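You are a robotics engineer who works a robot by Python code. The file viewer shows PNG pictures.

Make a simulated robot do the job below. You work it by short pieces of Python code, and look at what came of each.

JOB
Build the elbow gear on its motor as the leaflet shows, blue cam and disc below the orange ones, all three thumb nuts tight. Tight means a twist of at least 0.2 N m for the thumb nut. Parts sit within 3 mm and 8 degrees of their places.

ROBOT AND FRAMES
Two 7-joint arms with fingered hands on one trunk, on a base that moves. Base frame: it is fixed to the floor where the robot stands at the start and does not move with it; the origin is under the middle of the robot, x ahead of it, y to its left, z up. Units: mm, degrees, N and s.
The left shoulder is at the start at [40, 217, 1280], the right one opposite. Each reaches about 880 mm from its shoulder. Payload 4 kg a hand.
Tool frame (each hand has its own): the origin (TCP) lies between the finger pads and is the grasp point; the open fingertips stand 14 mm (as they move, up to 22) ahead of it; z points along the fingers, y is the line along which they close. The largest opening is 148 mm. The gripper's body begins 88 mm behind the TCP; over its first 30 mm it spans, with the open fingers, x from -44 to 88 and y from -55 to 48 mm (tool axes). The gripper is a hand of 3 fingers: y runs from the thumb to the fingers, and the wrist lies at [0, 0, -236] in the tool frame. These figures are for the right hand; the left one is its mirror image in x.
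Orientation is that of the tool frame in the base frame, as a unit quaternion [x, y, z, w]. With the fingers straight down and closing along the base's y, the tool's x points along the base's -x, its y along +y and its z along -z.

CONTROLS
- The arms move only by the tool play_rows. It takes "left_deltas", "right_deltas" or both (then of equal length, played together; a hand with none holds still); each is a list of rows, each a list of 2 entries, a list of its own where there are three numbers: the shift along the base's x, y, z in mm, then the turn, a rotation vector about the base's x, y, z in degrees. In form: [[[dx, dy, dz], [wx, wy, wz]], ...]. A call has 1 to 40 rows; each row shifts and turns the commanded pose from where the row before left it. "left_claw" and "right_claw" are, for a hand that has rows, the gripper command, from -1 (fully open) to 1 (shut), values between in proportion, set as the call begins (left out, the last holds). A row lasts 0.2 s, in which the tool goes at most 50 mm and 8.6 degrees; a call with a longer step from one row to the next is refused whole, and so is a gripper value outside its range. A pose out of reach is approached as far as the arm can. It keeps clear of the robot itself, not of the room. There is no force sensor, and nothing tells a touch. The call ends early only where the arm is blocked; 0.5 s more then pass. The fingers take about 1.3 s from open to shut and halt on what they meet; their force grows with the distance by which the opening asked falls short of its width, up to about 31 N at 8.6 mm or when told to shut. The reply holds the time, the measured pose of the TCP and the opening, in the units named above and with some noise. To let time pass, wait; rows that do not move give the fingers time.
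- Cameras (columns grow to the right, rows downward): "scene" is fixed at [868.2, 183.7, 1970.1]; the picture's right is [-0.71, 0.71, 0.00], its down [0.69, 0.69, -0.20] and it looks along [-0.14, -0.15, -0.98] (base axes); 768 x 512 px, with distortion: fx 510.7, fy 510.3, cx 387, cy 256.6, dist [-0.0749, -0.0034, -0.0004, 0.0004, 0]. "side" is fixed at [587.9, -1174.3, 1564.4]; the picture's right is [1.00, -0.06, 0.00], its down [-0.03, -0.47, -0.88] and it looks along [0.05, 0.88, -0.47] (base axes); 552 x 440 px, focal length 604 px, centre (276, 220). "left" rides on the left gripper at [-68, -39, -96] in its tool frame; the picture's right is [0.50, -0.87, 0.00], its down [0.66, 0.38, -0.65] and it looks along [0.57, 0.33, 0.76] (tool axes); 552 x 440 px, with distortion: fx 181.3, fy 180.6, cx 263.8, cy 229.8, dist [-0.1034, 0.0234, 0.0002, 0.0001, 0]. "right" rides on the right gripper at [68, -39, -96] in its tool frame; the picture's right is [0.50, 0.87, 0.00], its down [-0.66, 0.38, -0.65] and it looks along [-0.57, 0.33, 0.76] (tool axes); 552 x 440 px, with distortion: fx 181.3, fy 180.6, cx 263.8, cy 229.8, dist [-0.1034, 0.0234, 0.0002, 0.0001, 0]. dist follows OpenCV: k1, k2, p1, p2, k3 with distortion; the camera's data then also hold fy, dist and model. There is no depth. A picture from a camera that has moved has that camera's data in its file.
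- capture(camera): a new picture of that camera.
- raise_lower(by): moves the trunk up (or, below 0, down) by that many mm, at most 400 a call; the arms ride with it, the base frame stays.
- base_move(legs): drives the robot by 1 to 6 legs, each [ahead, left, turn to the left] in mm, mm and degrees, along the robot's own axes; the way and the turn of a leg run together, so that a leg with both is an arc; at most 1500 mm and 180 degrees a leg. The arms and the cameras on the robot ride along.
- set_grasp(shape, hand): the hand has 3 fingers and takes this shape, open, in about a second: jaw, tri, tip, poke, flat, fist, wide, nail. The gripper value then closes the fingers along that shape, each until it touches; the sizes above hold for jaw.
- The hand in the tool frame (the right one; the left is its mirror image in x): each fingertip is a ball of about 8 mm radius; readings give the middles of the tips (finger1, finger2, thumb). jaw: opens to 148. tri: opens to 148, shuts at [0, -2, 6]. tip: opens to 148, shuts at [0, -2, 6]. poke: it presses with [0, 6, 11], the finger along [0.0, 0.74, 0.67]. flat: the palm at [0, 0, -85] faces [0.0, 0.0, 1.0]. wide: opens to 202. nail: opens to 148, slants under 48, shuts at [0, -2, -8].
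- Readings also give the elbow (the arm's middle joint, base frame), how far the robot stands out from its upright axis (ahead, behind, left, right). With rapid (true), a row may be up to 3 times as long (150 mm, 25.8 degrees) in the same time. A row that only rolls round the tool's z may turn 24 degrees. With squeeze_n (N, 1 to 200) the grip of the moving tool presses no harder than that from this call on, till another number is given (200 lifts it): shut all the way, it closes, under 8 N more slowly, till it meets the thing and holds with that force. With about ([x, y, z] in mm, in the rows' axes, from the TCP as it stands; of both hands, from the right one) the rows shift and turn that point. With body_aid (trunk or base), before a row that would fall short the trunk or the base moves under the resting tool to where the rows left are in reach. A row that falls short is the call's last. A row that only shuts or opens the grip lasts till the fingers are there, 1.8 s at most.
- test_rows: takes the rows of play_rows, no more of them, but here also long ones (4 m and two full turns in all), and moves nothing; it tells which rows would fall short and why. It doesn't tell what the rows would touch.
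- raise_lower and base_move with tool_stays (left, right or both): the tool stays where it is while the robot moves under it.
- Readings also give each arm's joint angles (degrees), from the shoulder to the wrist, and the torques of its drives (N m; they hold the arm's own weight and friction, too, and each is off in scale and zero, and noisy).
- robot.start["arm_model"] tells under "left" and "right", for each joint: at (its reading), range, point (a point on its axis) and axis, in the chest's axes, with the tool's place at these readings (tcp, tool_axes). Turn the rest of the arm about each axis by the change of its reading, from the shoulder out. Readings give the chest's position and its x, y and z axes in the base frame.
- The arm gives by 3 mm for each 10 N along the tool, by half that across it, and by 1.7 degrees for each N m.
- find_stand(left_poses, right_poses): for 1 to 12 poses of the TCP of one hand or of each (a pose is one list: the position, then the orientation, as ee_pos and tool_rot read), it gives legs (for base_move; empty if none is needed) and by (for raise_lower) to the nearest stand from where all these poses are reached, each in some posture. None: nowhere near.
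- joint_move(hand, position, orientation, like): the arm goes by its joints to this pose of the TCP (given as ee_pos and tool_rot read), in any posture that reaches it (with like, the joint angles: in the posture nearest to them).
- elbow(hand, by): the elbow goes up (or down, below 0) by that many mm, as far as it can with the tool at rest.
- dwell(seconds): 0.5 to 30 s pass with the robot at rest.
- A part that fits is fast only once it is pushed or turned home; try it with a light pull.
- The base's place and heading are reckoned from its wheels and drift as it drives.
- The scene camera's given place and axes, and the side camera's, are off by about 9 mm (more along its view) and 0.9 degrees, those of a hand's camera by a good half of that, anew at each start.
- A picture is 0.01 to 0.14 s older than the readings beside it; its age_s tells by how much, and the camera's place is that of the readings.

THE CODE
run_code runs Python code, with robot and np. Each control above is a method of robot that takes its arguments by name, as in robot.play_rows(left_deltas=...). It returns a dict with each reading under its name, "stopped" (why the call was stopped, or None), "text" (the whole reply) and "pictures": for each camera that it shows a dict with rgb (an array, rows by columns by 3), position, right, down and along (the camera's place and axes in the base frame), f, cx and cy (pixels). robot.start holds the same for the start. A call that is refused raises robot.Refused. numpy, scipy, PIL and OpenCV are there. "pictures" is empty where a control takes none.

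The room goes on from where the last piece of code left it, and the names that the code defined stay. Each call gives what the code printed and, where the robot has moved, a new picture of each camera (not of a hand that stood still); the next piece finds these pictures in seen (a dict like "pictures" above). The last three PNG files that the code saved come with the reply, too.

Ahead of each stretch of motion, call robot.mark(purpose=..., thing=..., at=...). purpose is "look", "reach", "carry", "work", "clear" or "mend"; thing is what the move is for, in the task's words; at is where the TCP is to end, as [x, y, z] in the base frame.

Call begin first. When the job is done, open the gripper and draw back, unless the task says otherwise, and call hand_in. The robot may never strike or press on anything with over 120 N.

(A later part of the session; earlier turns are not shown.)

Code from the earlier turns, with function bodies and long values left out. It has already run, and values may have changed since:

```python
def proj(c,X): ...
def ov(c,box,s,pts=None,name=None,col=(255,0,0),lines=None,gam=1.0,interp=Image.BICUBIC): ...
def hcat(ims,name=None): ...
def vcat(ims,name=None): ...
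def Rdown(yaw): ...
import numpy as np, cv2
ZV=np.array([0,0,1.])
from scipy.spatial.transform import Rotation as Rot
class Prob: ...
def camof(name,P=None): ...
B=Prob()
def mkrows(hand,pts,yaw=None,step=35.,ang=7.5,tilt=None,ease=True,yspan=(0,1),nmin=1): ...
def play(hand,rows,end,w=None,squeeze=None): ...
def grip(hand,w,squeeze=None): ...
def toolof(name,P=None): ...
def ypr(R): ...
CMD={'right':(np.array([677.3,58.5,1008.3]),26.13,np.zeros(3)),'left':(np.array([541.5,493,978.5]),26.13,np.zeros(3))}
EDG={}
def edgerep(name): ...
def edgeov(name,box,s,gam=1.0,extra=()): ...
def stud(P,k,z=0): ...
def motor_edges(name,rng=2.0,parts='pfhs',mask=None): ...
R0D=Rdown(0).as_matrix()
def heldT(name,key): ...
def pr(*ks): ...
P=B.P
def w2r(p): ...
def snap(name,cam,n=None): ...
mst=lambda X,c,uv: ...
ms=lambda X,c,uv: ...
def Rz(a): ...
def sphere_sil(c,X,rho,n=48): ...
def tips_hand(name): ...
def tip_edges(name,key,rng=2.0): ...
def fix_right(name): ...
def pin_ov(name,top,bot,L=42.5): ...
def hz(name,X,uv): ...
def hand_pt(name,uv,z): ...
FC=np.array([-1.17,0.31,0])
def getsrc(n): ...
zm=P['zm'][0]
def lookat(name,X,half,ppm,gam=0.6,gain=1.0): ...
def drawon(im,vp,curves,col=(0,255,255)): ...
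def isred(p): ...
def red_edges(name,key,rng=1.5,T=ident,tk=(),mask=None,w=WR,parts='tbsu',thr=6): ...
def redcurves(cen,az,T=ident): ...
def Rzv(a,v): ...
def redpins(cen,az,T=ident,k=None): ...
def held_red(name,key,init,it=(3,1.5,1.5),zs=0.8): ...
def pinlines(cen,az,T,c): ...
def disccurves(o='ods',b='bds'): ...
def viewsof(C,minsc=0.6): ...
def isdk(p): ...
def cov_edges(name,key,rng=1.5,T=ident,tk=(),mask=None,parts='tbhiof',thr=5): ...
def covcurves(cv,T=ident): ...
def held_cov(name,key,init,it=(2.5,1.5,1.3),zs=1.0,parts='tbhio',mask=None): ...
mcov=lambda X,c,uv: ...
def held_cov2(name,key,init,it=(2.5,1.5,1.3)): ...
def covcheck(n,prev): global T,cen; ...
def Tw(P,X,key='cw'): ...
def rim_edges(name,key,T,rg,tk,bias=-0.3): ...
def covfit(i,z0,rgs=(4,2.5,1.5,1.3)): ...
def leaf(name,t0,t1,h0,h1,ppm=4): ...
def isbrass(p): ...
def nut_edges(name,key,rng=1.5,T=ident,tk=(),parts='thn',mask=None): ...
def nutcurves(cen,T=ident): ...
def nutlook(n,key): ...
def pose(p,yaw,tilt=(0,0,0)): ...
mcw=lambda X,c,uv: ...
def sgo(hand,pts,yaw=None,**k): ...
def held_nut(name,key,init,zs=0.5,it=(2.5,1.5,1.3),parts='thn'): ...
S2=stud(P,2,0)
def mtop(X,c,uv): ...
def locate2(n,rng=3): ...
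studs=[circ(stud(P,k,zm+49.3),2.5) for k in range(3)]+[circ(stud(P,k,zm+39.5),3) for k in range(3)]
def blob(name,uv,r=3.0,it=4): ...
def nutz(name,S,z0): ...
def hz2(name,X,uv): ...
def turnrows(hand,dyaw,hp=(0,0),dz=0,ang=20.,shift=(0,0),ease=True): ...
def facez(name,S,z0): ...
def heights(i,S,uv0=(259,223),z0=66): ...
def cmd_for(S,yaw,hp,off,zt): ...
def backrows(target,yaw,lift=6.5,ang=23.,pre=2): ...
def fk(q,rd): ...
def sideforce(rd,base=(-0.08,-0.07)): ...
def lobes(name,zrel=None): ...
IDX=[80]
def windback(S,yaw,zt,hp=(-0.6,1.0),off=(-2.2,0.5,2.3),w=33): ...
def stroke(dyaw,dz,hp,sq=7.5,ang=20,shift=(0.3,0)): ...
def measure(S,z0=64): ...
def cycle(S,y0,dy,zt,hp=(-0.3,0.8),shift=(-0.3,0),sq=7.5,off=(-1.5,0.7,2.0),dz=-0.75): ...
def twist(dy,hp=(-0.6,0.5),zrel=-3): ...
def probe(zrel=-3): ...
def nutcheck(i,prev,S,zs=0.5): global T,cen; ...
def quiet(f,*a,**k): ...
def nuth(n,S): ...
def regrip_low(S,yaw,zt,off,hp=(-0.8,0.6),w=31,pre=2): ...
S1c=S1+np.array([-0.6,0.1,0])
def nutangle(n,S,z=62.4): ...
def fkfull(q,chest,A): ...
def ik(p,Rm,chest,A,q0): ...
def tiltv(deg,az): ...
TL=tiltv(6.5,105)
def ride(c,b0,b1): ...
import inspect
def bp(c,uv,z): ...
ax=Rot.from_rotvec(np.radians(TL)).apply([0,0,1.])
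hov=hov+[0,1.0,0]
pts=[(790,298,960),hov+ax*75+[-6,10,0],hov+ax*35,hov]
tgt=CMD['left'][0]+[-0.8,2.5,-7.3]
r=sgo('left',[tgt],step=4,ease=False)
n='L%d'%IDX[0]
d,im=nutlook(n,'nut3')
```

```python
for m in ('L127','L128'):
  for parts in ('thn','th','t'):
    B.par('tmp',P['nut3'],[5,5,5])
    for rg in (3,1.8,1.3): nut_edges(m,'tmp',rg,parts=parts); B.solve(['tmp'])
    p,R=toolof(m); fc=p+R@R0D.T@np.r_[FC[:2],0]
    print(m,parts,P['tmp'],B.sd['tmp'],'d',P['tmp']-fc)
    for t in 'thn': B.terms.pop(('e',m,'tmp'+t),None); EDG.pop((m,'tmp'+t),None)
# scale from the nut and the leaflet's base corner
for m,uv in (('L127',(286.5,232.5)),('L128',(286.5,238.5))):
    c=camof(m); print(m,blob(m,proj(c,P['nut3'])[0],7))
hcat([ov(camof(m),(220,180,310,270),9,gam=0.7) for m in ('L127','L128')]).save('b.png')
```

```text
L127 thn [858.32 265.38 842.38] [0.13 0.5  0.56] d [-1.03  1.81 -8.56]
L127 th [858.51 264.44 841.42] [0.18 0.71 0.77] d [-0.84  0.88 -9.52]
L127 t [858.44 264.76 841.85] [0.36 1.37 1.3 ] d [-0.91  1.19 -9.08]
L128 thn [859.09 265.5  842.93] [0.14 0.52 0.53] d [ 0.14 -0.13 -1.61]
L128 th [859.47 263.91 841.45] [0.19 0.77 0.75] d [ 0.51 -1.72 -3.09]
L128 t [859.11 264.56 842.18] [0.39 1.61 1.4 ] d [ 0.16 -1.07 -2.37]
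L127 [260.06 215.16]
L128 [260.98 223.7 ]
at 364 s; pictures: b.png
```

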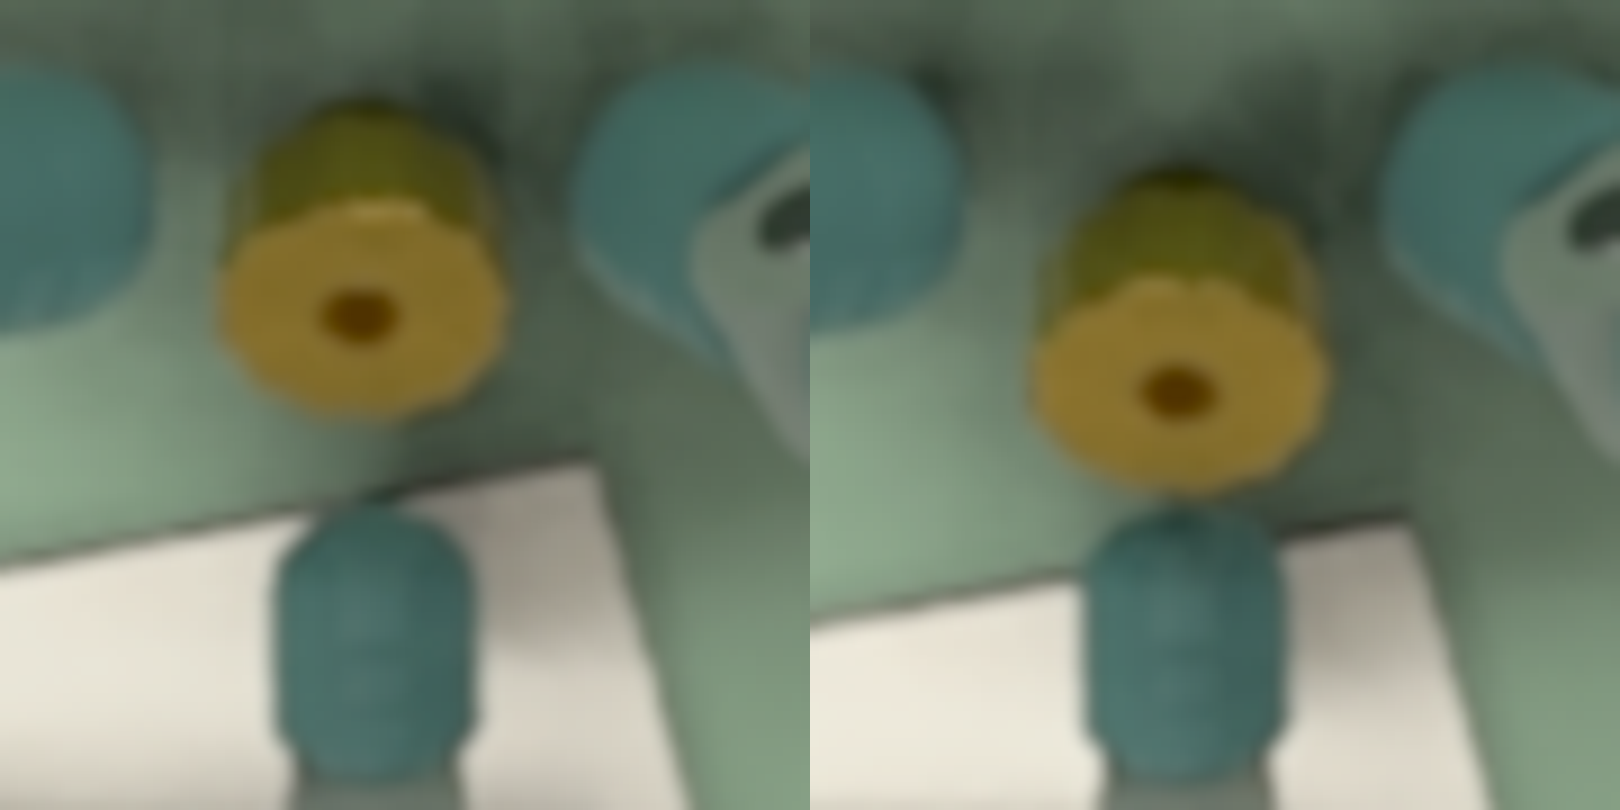

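```python
r=grip('left',0,7.5)
IDX[0]+=1; n='L%d'%IDX[0]; snap(n,'left')
print([ (k,P[k]) for k in P if k.startswith('hn')][-6:])
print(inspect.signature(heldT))
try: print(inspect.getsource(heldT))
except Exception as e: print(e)
print(blob(n,(261,223),7))
hcat([ov(camof(m),(220,180,310,270),9,gam=0.7) for m in ('L128',n)]).save('b.png')
```

```text
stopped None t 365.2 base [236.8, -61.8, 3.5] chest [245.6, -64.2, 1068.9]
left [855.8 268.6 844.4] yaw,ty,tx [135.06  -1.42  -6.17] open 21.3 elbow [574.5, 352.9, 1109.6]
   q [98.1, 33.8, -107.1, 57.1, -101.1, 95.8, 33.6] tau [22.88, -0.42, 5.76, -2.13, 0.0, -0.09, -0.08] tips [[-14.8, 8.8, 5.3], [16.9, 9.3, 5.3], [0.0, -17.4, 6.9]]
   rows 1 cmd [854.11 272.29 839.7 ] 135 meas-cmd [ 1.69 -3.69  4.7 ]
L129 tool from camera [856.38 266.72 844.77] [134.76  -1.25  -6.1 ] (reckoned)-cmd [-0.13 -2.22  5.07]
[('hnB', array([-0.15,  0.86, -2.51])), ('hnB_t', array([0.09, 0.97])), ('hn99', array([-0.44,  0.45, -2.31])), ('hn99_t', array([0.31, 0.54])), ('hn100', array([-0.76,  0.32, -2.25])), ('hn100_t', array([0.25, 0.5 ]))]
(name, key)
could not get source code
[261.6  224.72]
at 365 s; pictures: scene, left, side, b.png
```

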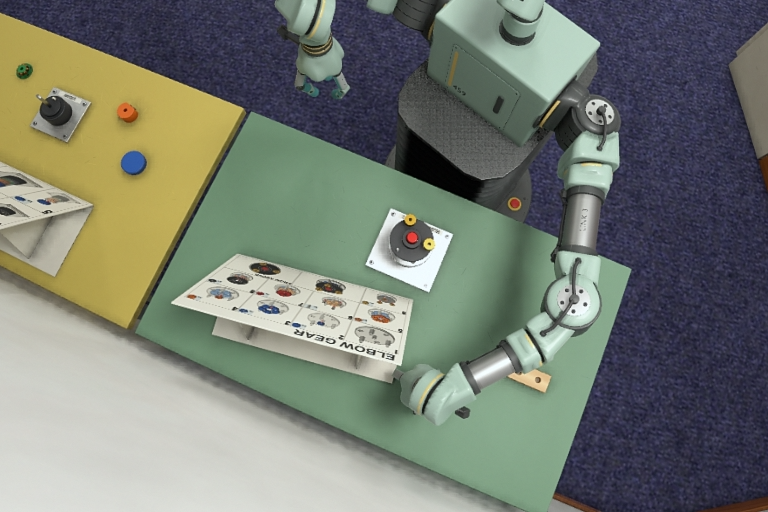

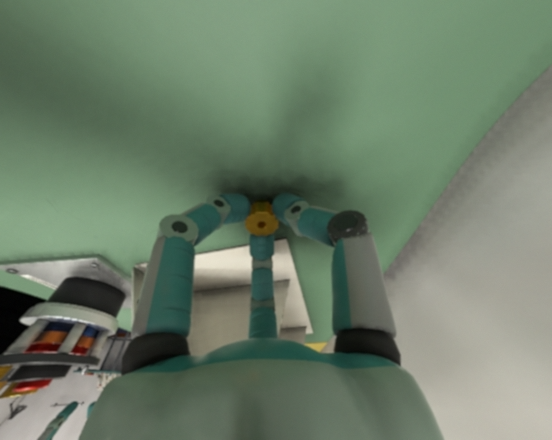

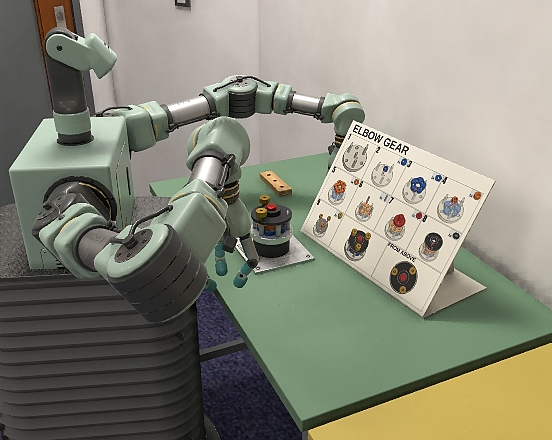

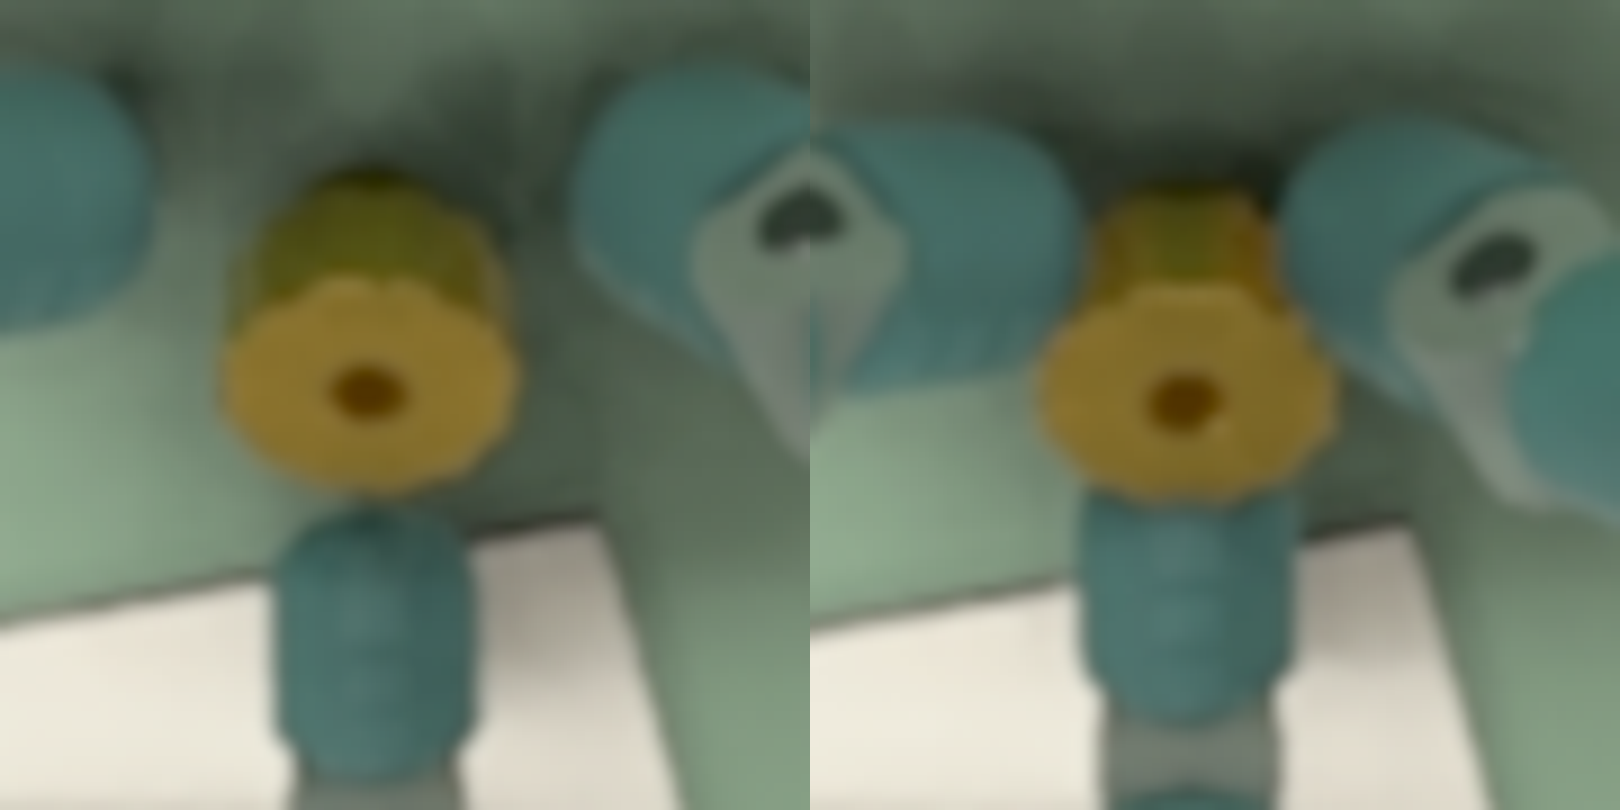

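```python
def held_nut2(name,key,init,t0,ts=4,zs=0.7,it=(2.5,1.5,1.3),parts='thn'):
    B.par(key,init,[4,4,zs]); B.par(key+'_t',t0,ts); T=heldT(name,key)
    for rg in it: nut_edges(name,key,rg,T=T,tk=[key+'_t'],parts=parts); B.solve([key,key+'_t'])
    pr(key,key+'_t'); edgerep(name)
    a=T(P,np.array([P[key],P[key]-[0,0,22.]])); v=(a[0]-a[1])/22; print('axis world tilt deg',np.degrees(v[:2]).round(2),'top',a[0].round(2))
    return T
T=held_nut2('L129','hnC',[-0.5,0.9,-1.7],[0,0],ts=8)
im1=edgeov('L129',(222,180,302,260),10,gam=0.7,extra=nutcurves(P['hnC'],T))
# convention check
for t in ([5,0],[0,5]):
    sv=P['hnC_t'].copy(); P['hnC_t'][:]=t; a=T(P,np.array([P['hnC'],P['hnC']-[0,0,22.]])); print(t,np.degrees(((a[0]-a[1])/22)[:2]).round(2)); P['hnC_t'][:]=sv
S0=stud(P,0,0); print(S0,S1c,S2, stud(P,1,0), stud(P,2,0))
im1.save('b.png')
```

```text
hnC [-2.7   0.54 -2.2 ] sd [0.43 0.27 0.62]
   hnC_t [-0.59 -2.69] sd [0.98 0.8 ]
L129 hnCt:21 +0.07/0.21 hnCn:11 -0.25/0.43 hnCh:16 +0.25/0.24
axis world tilt deg [0.23 3.77] top [857.95 264.2  842.86]
[5, 0] [2.3  9.57]
[0, 5] [-4.76  9.58]
[684.51  43.21   0.  ] [632.76  84.48   0.  ] [623.28  19.49   0.  ] [633.36  84.38   0.  ] [623.28  19.49   0.  ]
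at 365 s; pictures: b.png
```

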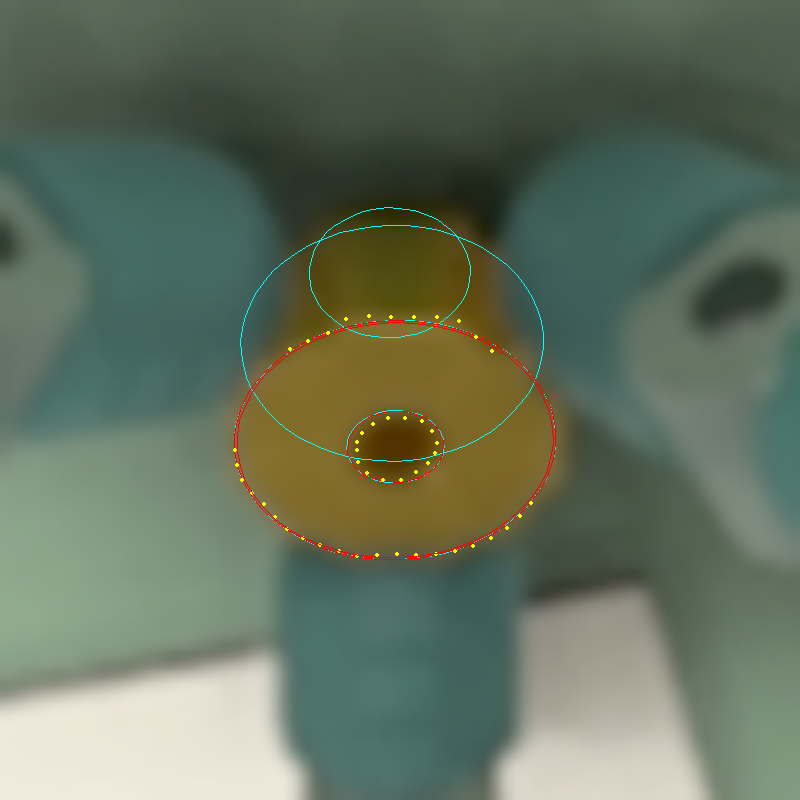

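```python
S0c=S0+[-0.6,0,0]
YP=222.; TP=tiltv(3.3,YP-30)
hov=w2r(S0c-Rzv(YP-0.45,(-2.5,0.6)))+[2,-0.7,0]-[-1.5,1.5,0]; hov[2]=zm+79.5-2.7
p0=CMD['left'][0]
pts=[p0+ax*30,p0+ax*75+[-6,10,0],(790,288,962),(722,200,985),(690,95,985),hov+[0,4,12],hov]
rows,end=mkrows('left',pts,YP,tilt=TP,yspan=(0.2,0.93))
p=CMD['left'][0].copy(); R=Rot.from_rotvec(np.radians(TL))*Rdown(135)
sheet=np.array([w2r(np.array([724,135,827.])+u*np.array([131,77,257.])+v*np.array([0.503,-0.864,0])) for u in np.linspace(0,1,40) for v in np.arange(0,300,15)])
for d_,w_ in rows:
    p=p+d_; R=Rot.from_rotvec(np.radians(w_))*R
    L=R.inv().apply(sheet-p); h=-L[:,2]; rad=np.hypot(L[:,0],L[:,1]); m=(h>-26)&(h<330)
    cam=np.linalg.norm(L-[-68,-39,-96],axis=1).min()
    print(np.round(p,1),np.round(ypr(R.as_matrix()),1),'min radial',rad[m].min().round(0),'at h',h[m][rad[m].argmin()].round(0),'cam',cam.round(0))
print(robot.test_rows(left_deltas=rows)['text'])
```

```text
[853.8 273.6 851.3] [134.9  -1.7  -6.3] min radial 84.0 at h 225.0 cam 182.0
[852.9 275.8 865.9] [134.9  -1.7  -6.3] min radial 84.0 at h 210.0 cam 179.0
[850.9 280.2 883.1] [134.9  -1.7  -6.3] min radial 87.0 at h 192.0 cam 177.0
[846.6 286.  902.3] [135.8  -1.7  -6.2] min radial 91.0 at h 173.0 cam 177.0
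[834.5 289.1 921.7] [140.7  -1.8  -5.8] min radial 93.0 at h 153.0 cam 174.0
[816.4 289.2 939.4] [146.2  -1.9  -5.4] min radial 96.0 at h 122.0 cam 174.0
[795.5 281.9 954.7] [152.2  -2.   -4.9] min radial 95.0 at h 75.0 cam 173.0
[775.1 265.9 965.8] [158.8  -2.1  -4.4] min radial 86.0 at h 19.0 cam 171.0
[756.6 244.7 973.3] [165.8  -2.2  -3.8] min radial 73.0 at h -20.0 cam 170.0
[739.9 221.1 978.6] [173.   -2.4  -3.2] min radial 64.0 at h -24.0 cam 173.0
[725.6 196.  982.3] [-179.6   -2.5   -2.6] min radial 68.0 at h -21.0 cam 180.0
[713.9 170.3 984.4] [-172.3   -2.6   -2.1] min radial 78.0 at h -22.0 cam 189.0
[705.1 144.7 985. ] [-165.2   -2.7   -1.5] min radial 93.0 at h -23.0 cam 201.0
[698.1 120.4 984.4] [-158.4   -2.9   -0.9] min radial 111.0 at h -23.0 cam 214.0
[692.3  98.  982.8] [-152.    -3.    -0.4] min radial 127.0 at h -22.0 cam 227.0
[688.1  78.1 979.6] [-146.3   -3.1    0. ] min radial 141.0 at h -21.0 cam 240.0
[685.9  61.1 974.6] [-141.1   -3.2    0.4] min radial 147.0 at h -23.0 cam 249.0
[684.3  47.8 968.3] [-138.    -3.2    0.7] min radial 151.0 at h -24.0 cam 254.0
[684.   42.2 958.4] [-138.    -3.2    0.7] min radial 151.0 at h -21.0 cam 252.0
every row is in reach
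left fingertips at the last pose, as now bent (base frame): [[681.0, 23.0, 956.0], [704.0, 44.0, 958.0], [674.0, 53.0, 956.0]]
at 365 s; pictures: scene, side
```

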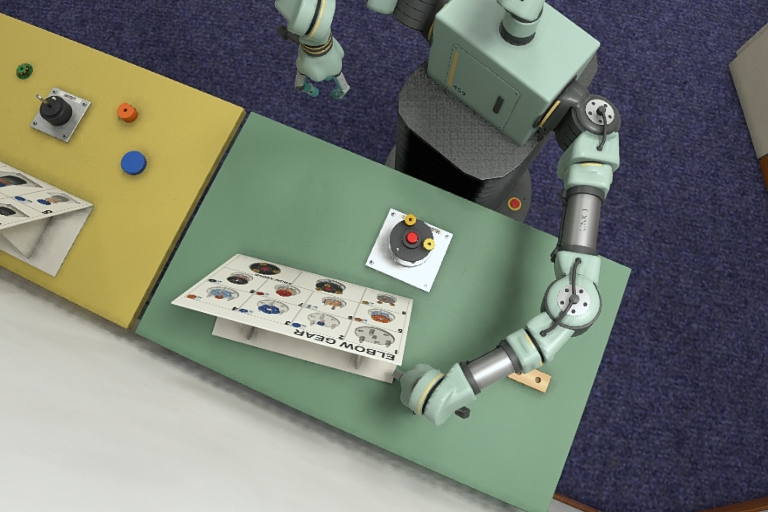

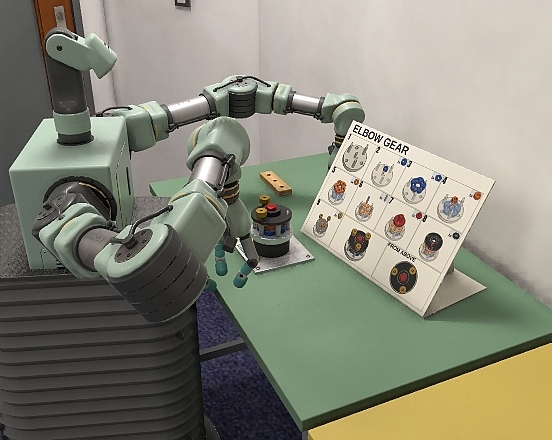

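```python
pts=[p0+ax*30,p0+ax*75+[-6,10,0],(786,291,962),(714,205,985),(688,95,985),hov+[0,4,12],hov]
robot.mark(purpose='carry',thing='thumb nut',at=[float(v) for v in hov])
r=sgo('left',pts,YP,tilt=TP,yspan=(0.2,0.93))
IDX[0]+=1; i=IDX[0]; n='L%d'%i; snap(n,'left'); snap('D%d'%i,'side',24); snap('R%d'%i,'right',16)
c=camof(n)
hcat([ov(c,(130,100,400,350),4,gam=0.7,**{}),lookat('D%d'%i,S0c+(zm+60)*ZV,40,12,0.6)[0]]).save('b.png')
```

```text
stopped None t 370.3 base [236.8, -61.8, 3.5] chest [244.9, -64.8, 1069.3]
left [685.5  39.4 962.1] yaw,ty,tx [-137.76   -3.      0.18] open 21.0 elbow [586.0, 304.4, 1171.4]
   q [107.0, 25.5, -88.3, 106.6, -113.8, 114.7, 172.5] tau [18.88, 0.2, 6.58, -2.57, -0.07, -0.13, -0.13] tips [[-14.8, 8.8, 5.3], [16.3, 9.9, 5.6], [0.9, -18.3, 4.8]]
   rows 19 cmd [684.01  42.16 958.37] 222.0 meas-cmd [ 1.49 -2.76  3.73]
L130 tool from camera [687.59  37.53 962.  ] [-138.1    -2.95    0.05] (reckoned)-cmd [ 2.47 -2.24  3.63]
R130 tool from camera [ 547.19 -310.31  988.89] [69.01  0.42  0.07] (reckoned)-cmd [ 1.9  -4.58 -2.41]
at 370 s; pictures: scene, left, side
```

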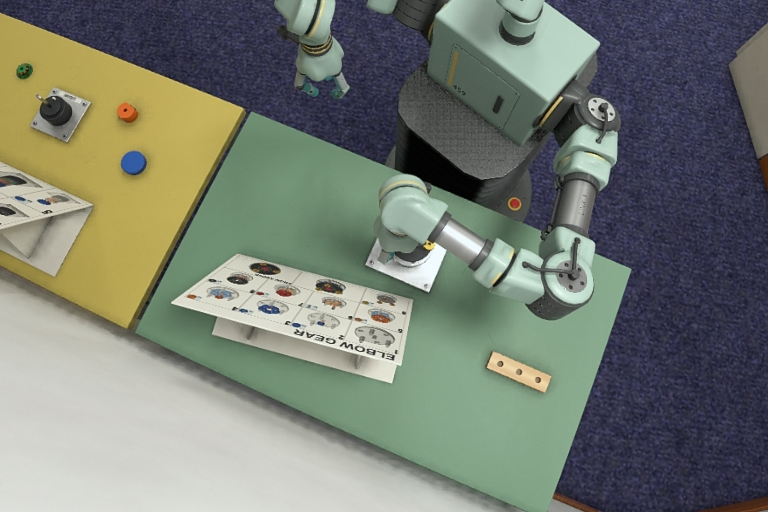

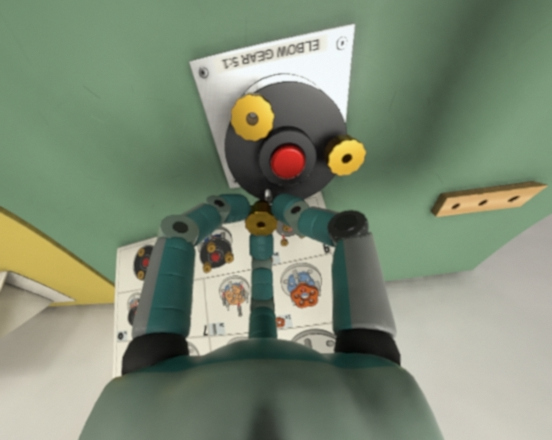

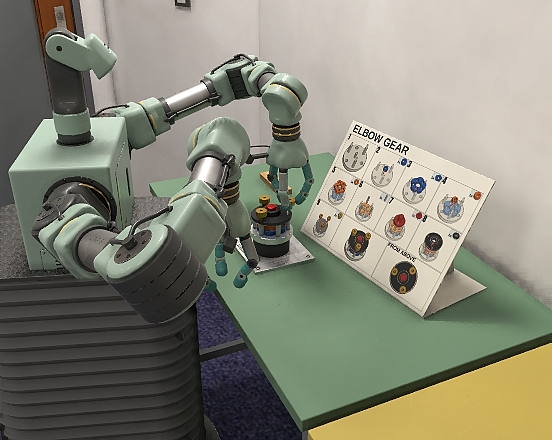

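```python
print(B.terms.keys().__len__())
for rg in (7,4,2,1.5):
    motor_edges(n,rg,'p',mtop); rim_edges(n,'cw',Tw,rg,['cw_t']); B.solve(['v_'+n,'ep4'])
edgerep(n); print(P['ep4'],P['v_'+n])
p,R=locate2(n)
T=held_nut2(n,'hn130',P['hnC'],[0,0],ts=8)
a=T(P,np.array([P['hn130'],P['hn130']-[0,0,22.]])); print('top,bottom - stud',a-S0-zm*ZV)
edgeov(n,(180,15,380,250),5,gam=0.7,extra=nutcurves(P['hn130'],T)+studs).save('a.png')
im,vp=lookat('D130',S0+(zm+60)*ZV,30,10,0.6); im2,vp2=lookat('R130',S0+(zm+60)*ZV,30,10,0.6)
vcat([hcat([im,drawon(im,vp,nutcurves(P['hn130'],T)+studs),ov(camof(n),(237,180,297,240),10,gam=0.6)]),hcat([im2,drawon(im2,vp2,nutcurves(P['hn130'],T)+studs),edgeov(n,(237,180,297,240),10,gam=0.6,extra=nutcurves(P['hn130'],T)+studs)])]).save('b.png')
```

```text
1546
L130 pl0:50 +0.08/0.23 pl2:24 +0.11/0.13 pl3:50 -0.09/0.12 cwt:64 -0.08/0.37 cwb:12 +0.18/0.10
[-0.92 -2.75 -0.27] [-0.13 -0.57 -0.57 -0.31 -0.04 -0.05]
L130 tool [685.25  36.72 962.47] [-138.04   -3.27    0.06] -cmd [ 2.22 -2.5   4.1 ] sd [0.11 0.09 0.09]
   hn130 [-2.62  1.04 -2.36] sd [0.42 0.25 0.59]
   hn130_t [-2.97 -1.96] sd [0.96 0.85]
L130 pl0:50 +0.08/0.23 pl2:24 +0.11/0.13 pl3:50 -0.10/0.12 cwt:64 -0.08/0.37 cwb:12 +0.18/0.10 hn130t:25 -0.07/0.23 hn130n:9 -0.34/0.36 hn130h:16 +0.29/0.09
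axis world tilt deg [ 0.18 -0.96] top [688.02  37.7  960.27]
top,bottom - stud [[ 3.51 -5.5  78.69]
 [ 3.44 -5.14 56.7 ]]
at 370 s; pictures: a.png, b.png
```

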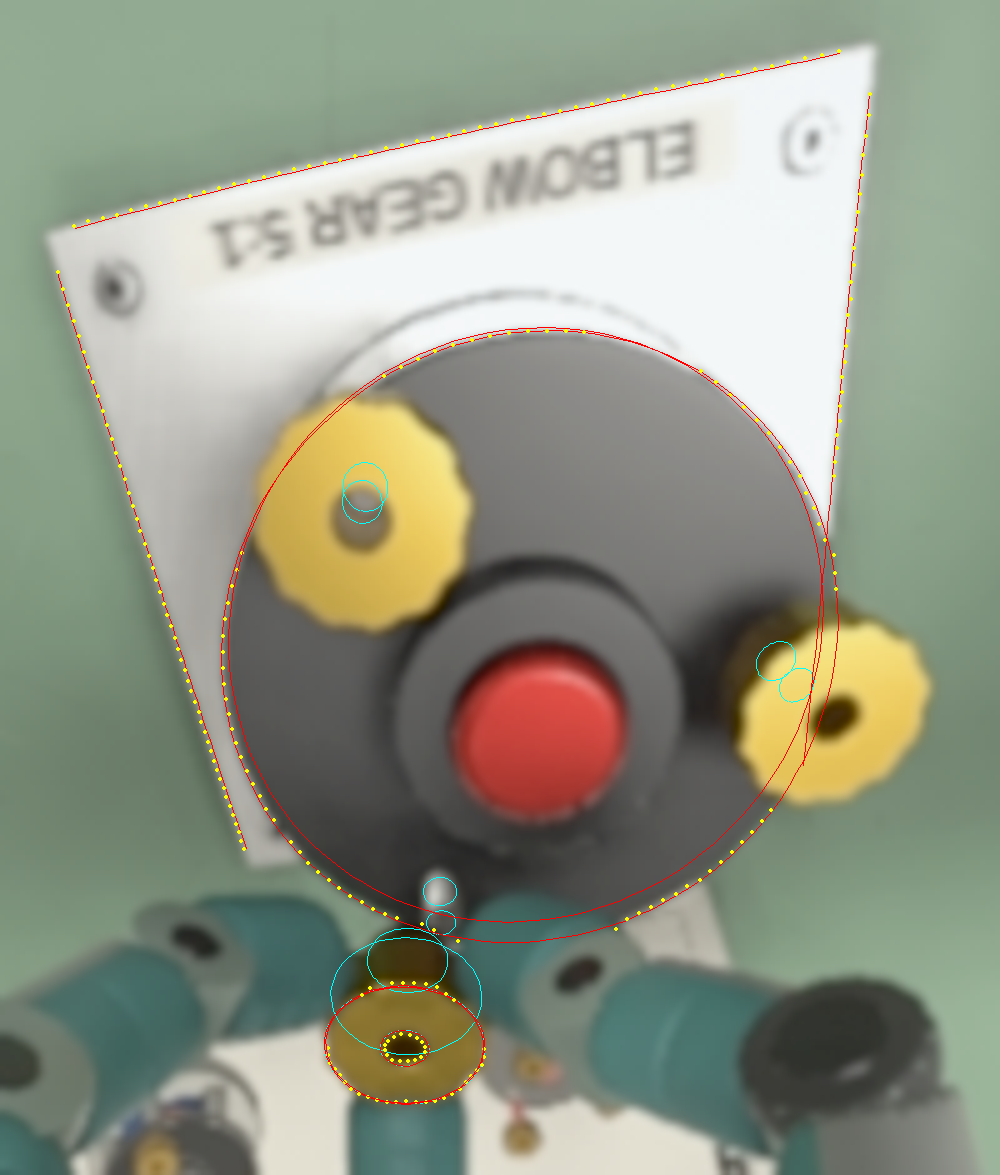

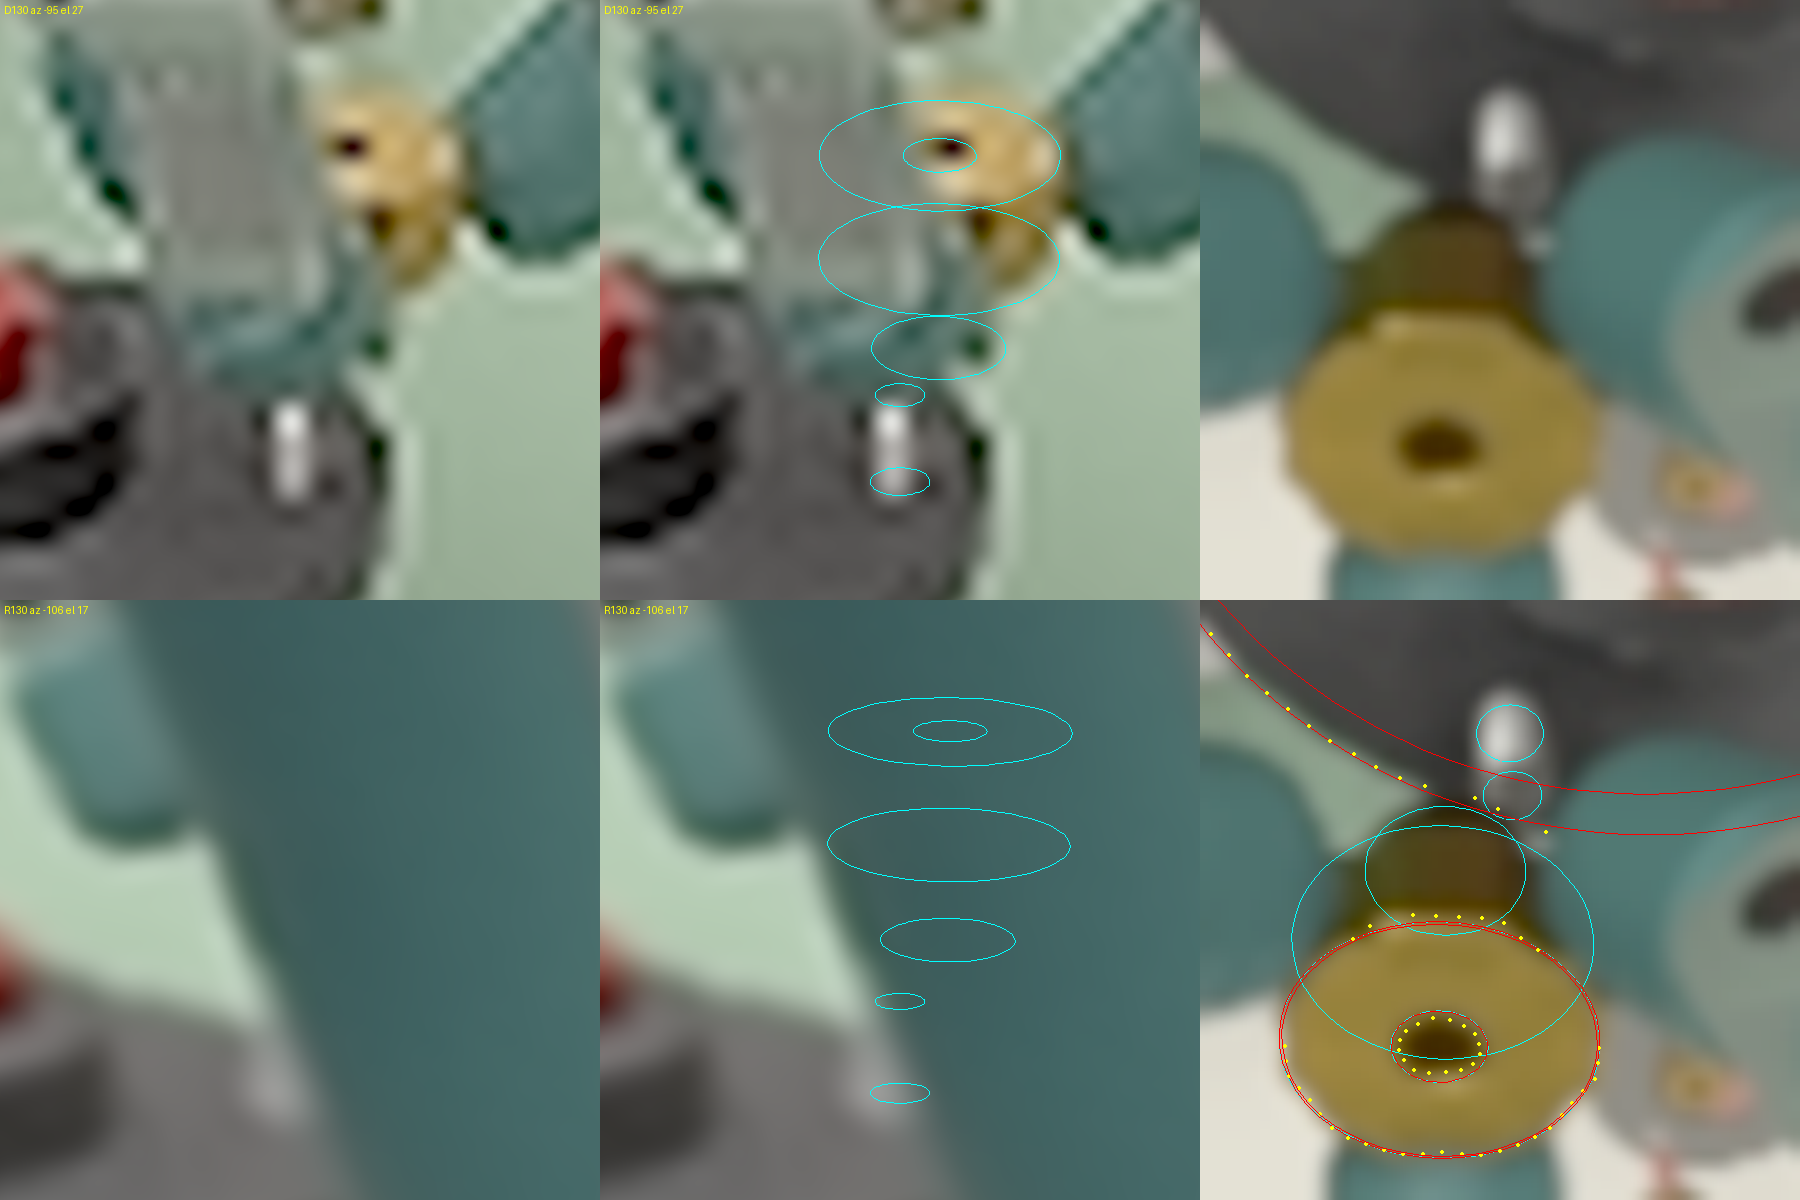

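```python
YP=192.; TP=tiltv(3.3,YP-30)
tgt=CMD['left'][0]+[-4.2,6.5,-4.2]
robot.mark(purpose='carry',thing='thumb nut',at=[float(v) for v in tgt])
r=sgo('left',[tgt],YP,tilt=TP,ang=8,ease=False)
def look3(prev,t0=(0,0),ts=8):
    global T,a
    IDX[0]+=1; i=IDX[0]; n='L%d'%i; snap(n,'left'); snap('D%d'%i,'side',32); p,R=locate2(n); k='hn%d'%i
    T=held_nut2(n,k,P[prev],list(t0),ts=ts)
    a=T(P,np.array([P[k],P[k]-[0,0,22.]])); print('top,bottom - stud',a-S0-zm*ZV,'px',blob(n,(261,224),7))
    im,vp=lookat('D%d'%i,S0+(zm+58)*ZV,30,10,0.6)
    return vcat([hcat([im,drawon(im,vp,nutcurves(P[k],T)+studs)]),hcat([ov(camof(n),(232,182,292,242),10,gam=0.5),edgeov(n,(232,182,292,242),10,gam=0.5,extra=nutcurves(P[k],T)+studs)])])
look3('hn130').save('b.png')
```

```text
stopped None t 371.5 base [236.8, -61.8, 3.5] chest [244.8, -64.6, 1069.3]
left [682.1  45.7 958.3] yaw,ty,tx [-167.74   -2.54   -1.11] open 21.0 elbow [580.6, 317.6, 1174.4]
   q [108.0, 27.6, -90.3, 108.5, -110.7, 110.6, 144.3] tau [19.26, 0.11, 6.58, -2.49, -0.02, -0.15, -0.12] tips [[-14.8, 8.8, 5.3], [16.3, 9.9, 5.6], [0.9, -18.3, 4.8]]
   rows 4 cmd [679.81  48.66 954.17] 192.0 meas-cmd [ 2.29 -2.96  4.13]
L131 tool from camera [680.52  43.49 958.35] [-167.86   -2.62   -1.23] (reckoned)-cmd [ 1.65 -2.25  4.18]
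L131 tool [680.18  44.38 957.84] [-167.91   -2.93   -1.27] -cmd [ 1.31 -1.36  3.67] sd [0.12 0.09 0.09]
   hn131 [-2.9   1.13 -2.43] sd [0.42 0.25 0.59]
   hn131_t [-3.05 -1.27] sd [0.99 0.85]
L131 pl0:6 +0.38/0.12 pl1:11 +0.05/0.06 pl2:47 -0.13/0.19 pl3:47 -0.07/0.15 cwt:37 -0.01/0.23 cwb:18 +0.15/0.09 hn131t:25 +0.12/0.28 hn131n:9 -0.43/0.40 hn131h:16 +0.13/0.20
axis world tilt deg [-1.05 -1.45] top [683.37  43.84 955.59]
top,bottom - stud [[-1.14  0.63 74.02]
 [-0.74  1.18 52.03]] px [261.08 225.  ]
at 372 s; pictures: scene, left, side, b.png
```

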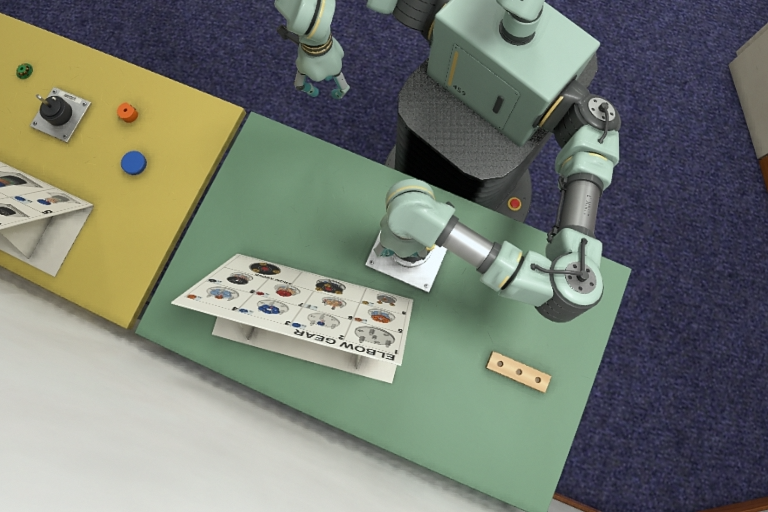

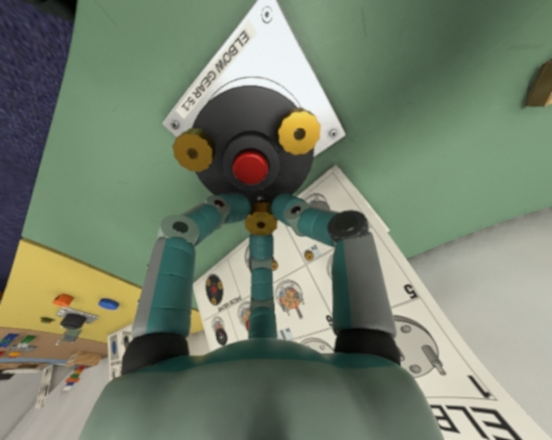

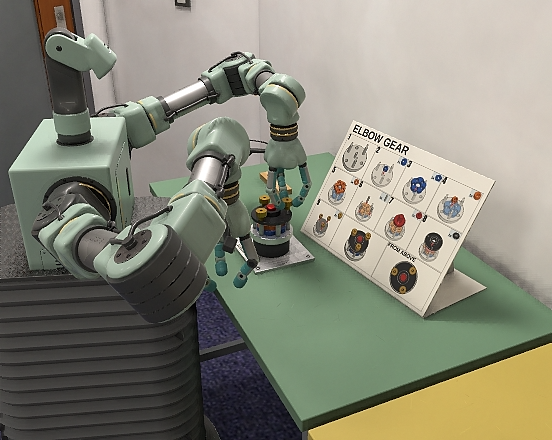

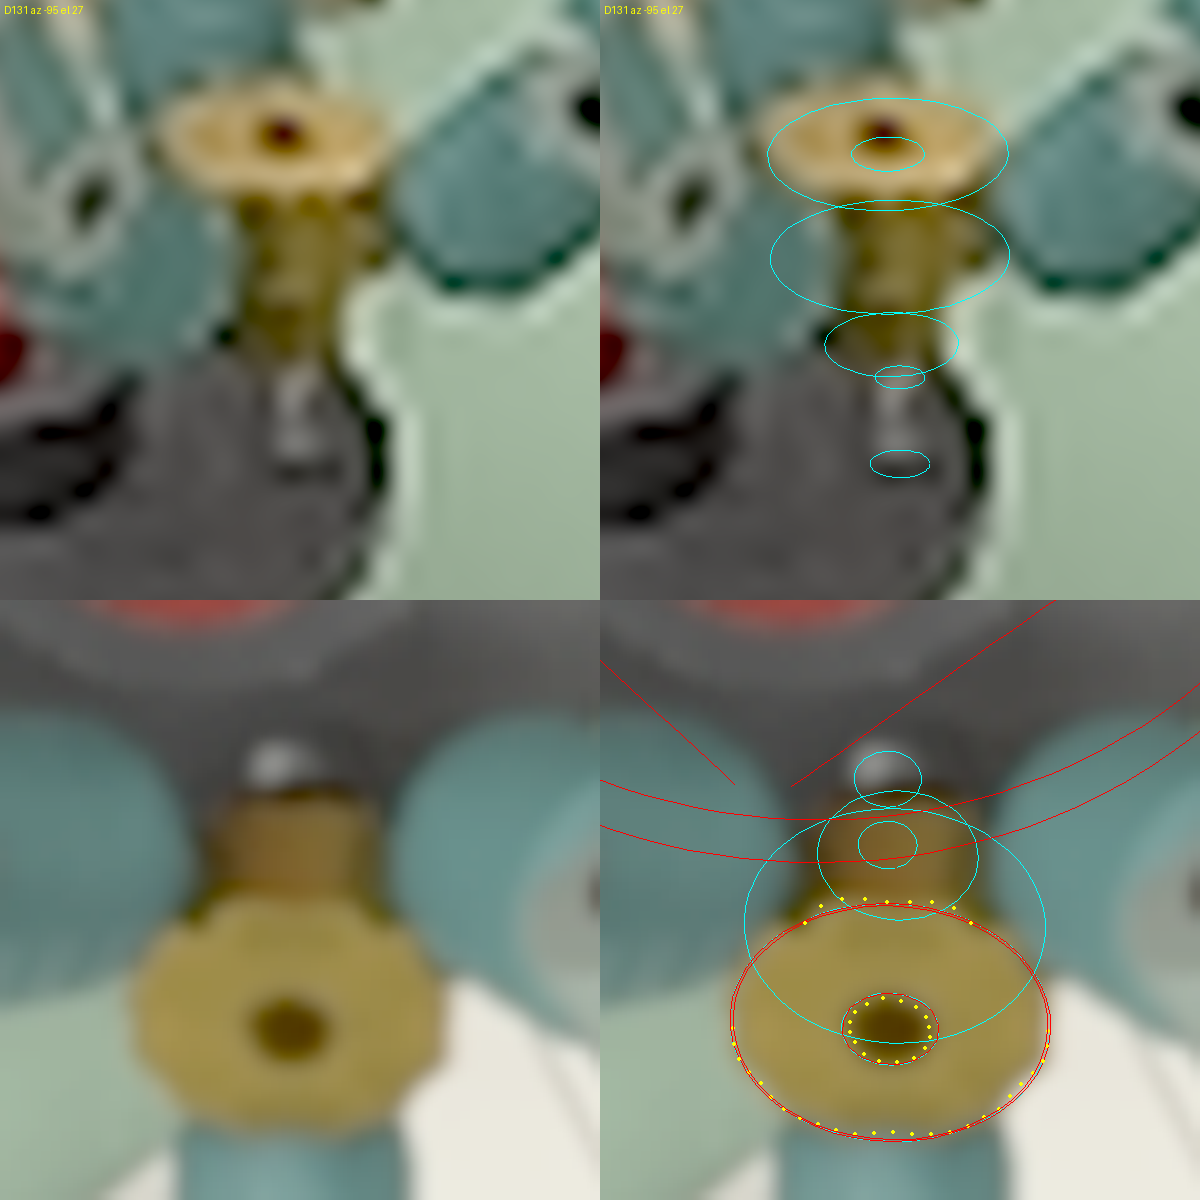

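```python
p0=CMD['left'][0].copy()
rows=[[[1.5,-1.4,-1.5],[0,0,0]],[[0,0,-1.8],[0,0,0]],[[0,0,-1.8],[0,0,0]]]
end=(p0+[1.5,-1.4,-5.1],CMD['left'][1],CMD['left'][2])
robot.mark(purpose='carry',thing='thumb nut',at=[float(v) for v in end[0]])
r=play('left',rows,end)
P['hnC']=np.array([-1.87,0.54,-1.0])
def held_nut2(name,key,init,t0,ts=4,zs=0.15,it=(2.5,1.5,1.3),parts='thn'):
    B.par(key,init,[4,4,zs]); B.par(key+'_t',t0,ts); T=heldT(name,key)
    for rg in it: nut_edges(name,key,rg,T=T,tk=[key+'_t'],parts=parts); B.solve([key,key+'_t'])
    pr(key,key+'_t'); edgerep(name)
    a=T(P,np.array([P[key],P[key]-[0,0,22.]])); v=(a[0]-a[1])/22; print('axis world tilt deg',np.degrees(v[:2]).round(2),'top',a[0].round(2))
    return T
look3('hnC',(-2.5,-1.7),1.0).save('b.png'); print(sideforce(r))
```

```text
stopped None t 372.7 base [236.8, -61.8, 3.5] chest [244.9, -64.7, 1069.3]
left [682.4  45.2 952. ] yaw,ty,tx [-167.62   -2.54   -1.11] open 21.5 elbow [580.6, 312.9, 1171.0]
   q [107.4, 27.3, -90.6, 108.4, -111.1, 110.2, 144.7] tau [18.65, 0.11, 7.0, -2.46, -0.14, -0.14, -0.06] tips [[-14.8, 8.8, 5.3], [15.8, 8.8, 5.6], [0.9, -18.3, 4.8]]
   rows 3 cmd [681.31  47.26 949.07] 192.0 meas-cmd [ 1.09 -2.06  2.93]
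L132 tool from camera [682.14  42.38 953.31] [-167.85   -2.57   -1.06] (reckoned)-cmd [ 1.78 -1.96  4.23]
L132 tool [681.87  42.86 952.43] [-167.85   -2.94   -1.22] -cmd [ 1.51 -1.48  3.36] sd [0.11 0.09 0.08]
   hn132 [-1.94  0.51 -1.04] sd [0.12 0.09 0.15]
   hn132_t [-2.98 -2.17] sd [0.67 0.57]
L132 pl0:5 +0.46/0.06 pl1:10 +0.07/0.03 pl2:46 -0.17/0.18 pl3:45 -0.12/0.17 cwt:40 +0.05/0.26 cwb:14 +0.17/0.10 hn132t:25 +0.14/0.21 hn132n:9 -0.38/0.39 hn132h:16 +0.13/0.22
axis world tilt deg [-0.19 -1.23] top [683.92  42.75 951.5 ]
top,bottom - stud [[-0.59 -0.45 69.92]
 [-0.52  0.02 47.93]] px [261.17 224.96]
[-0.29  0.18]
at 373 s; pictures: scene, left, side, b.png
```

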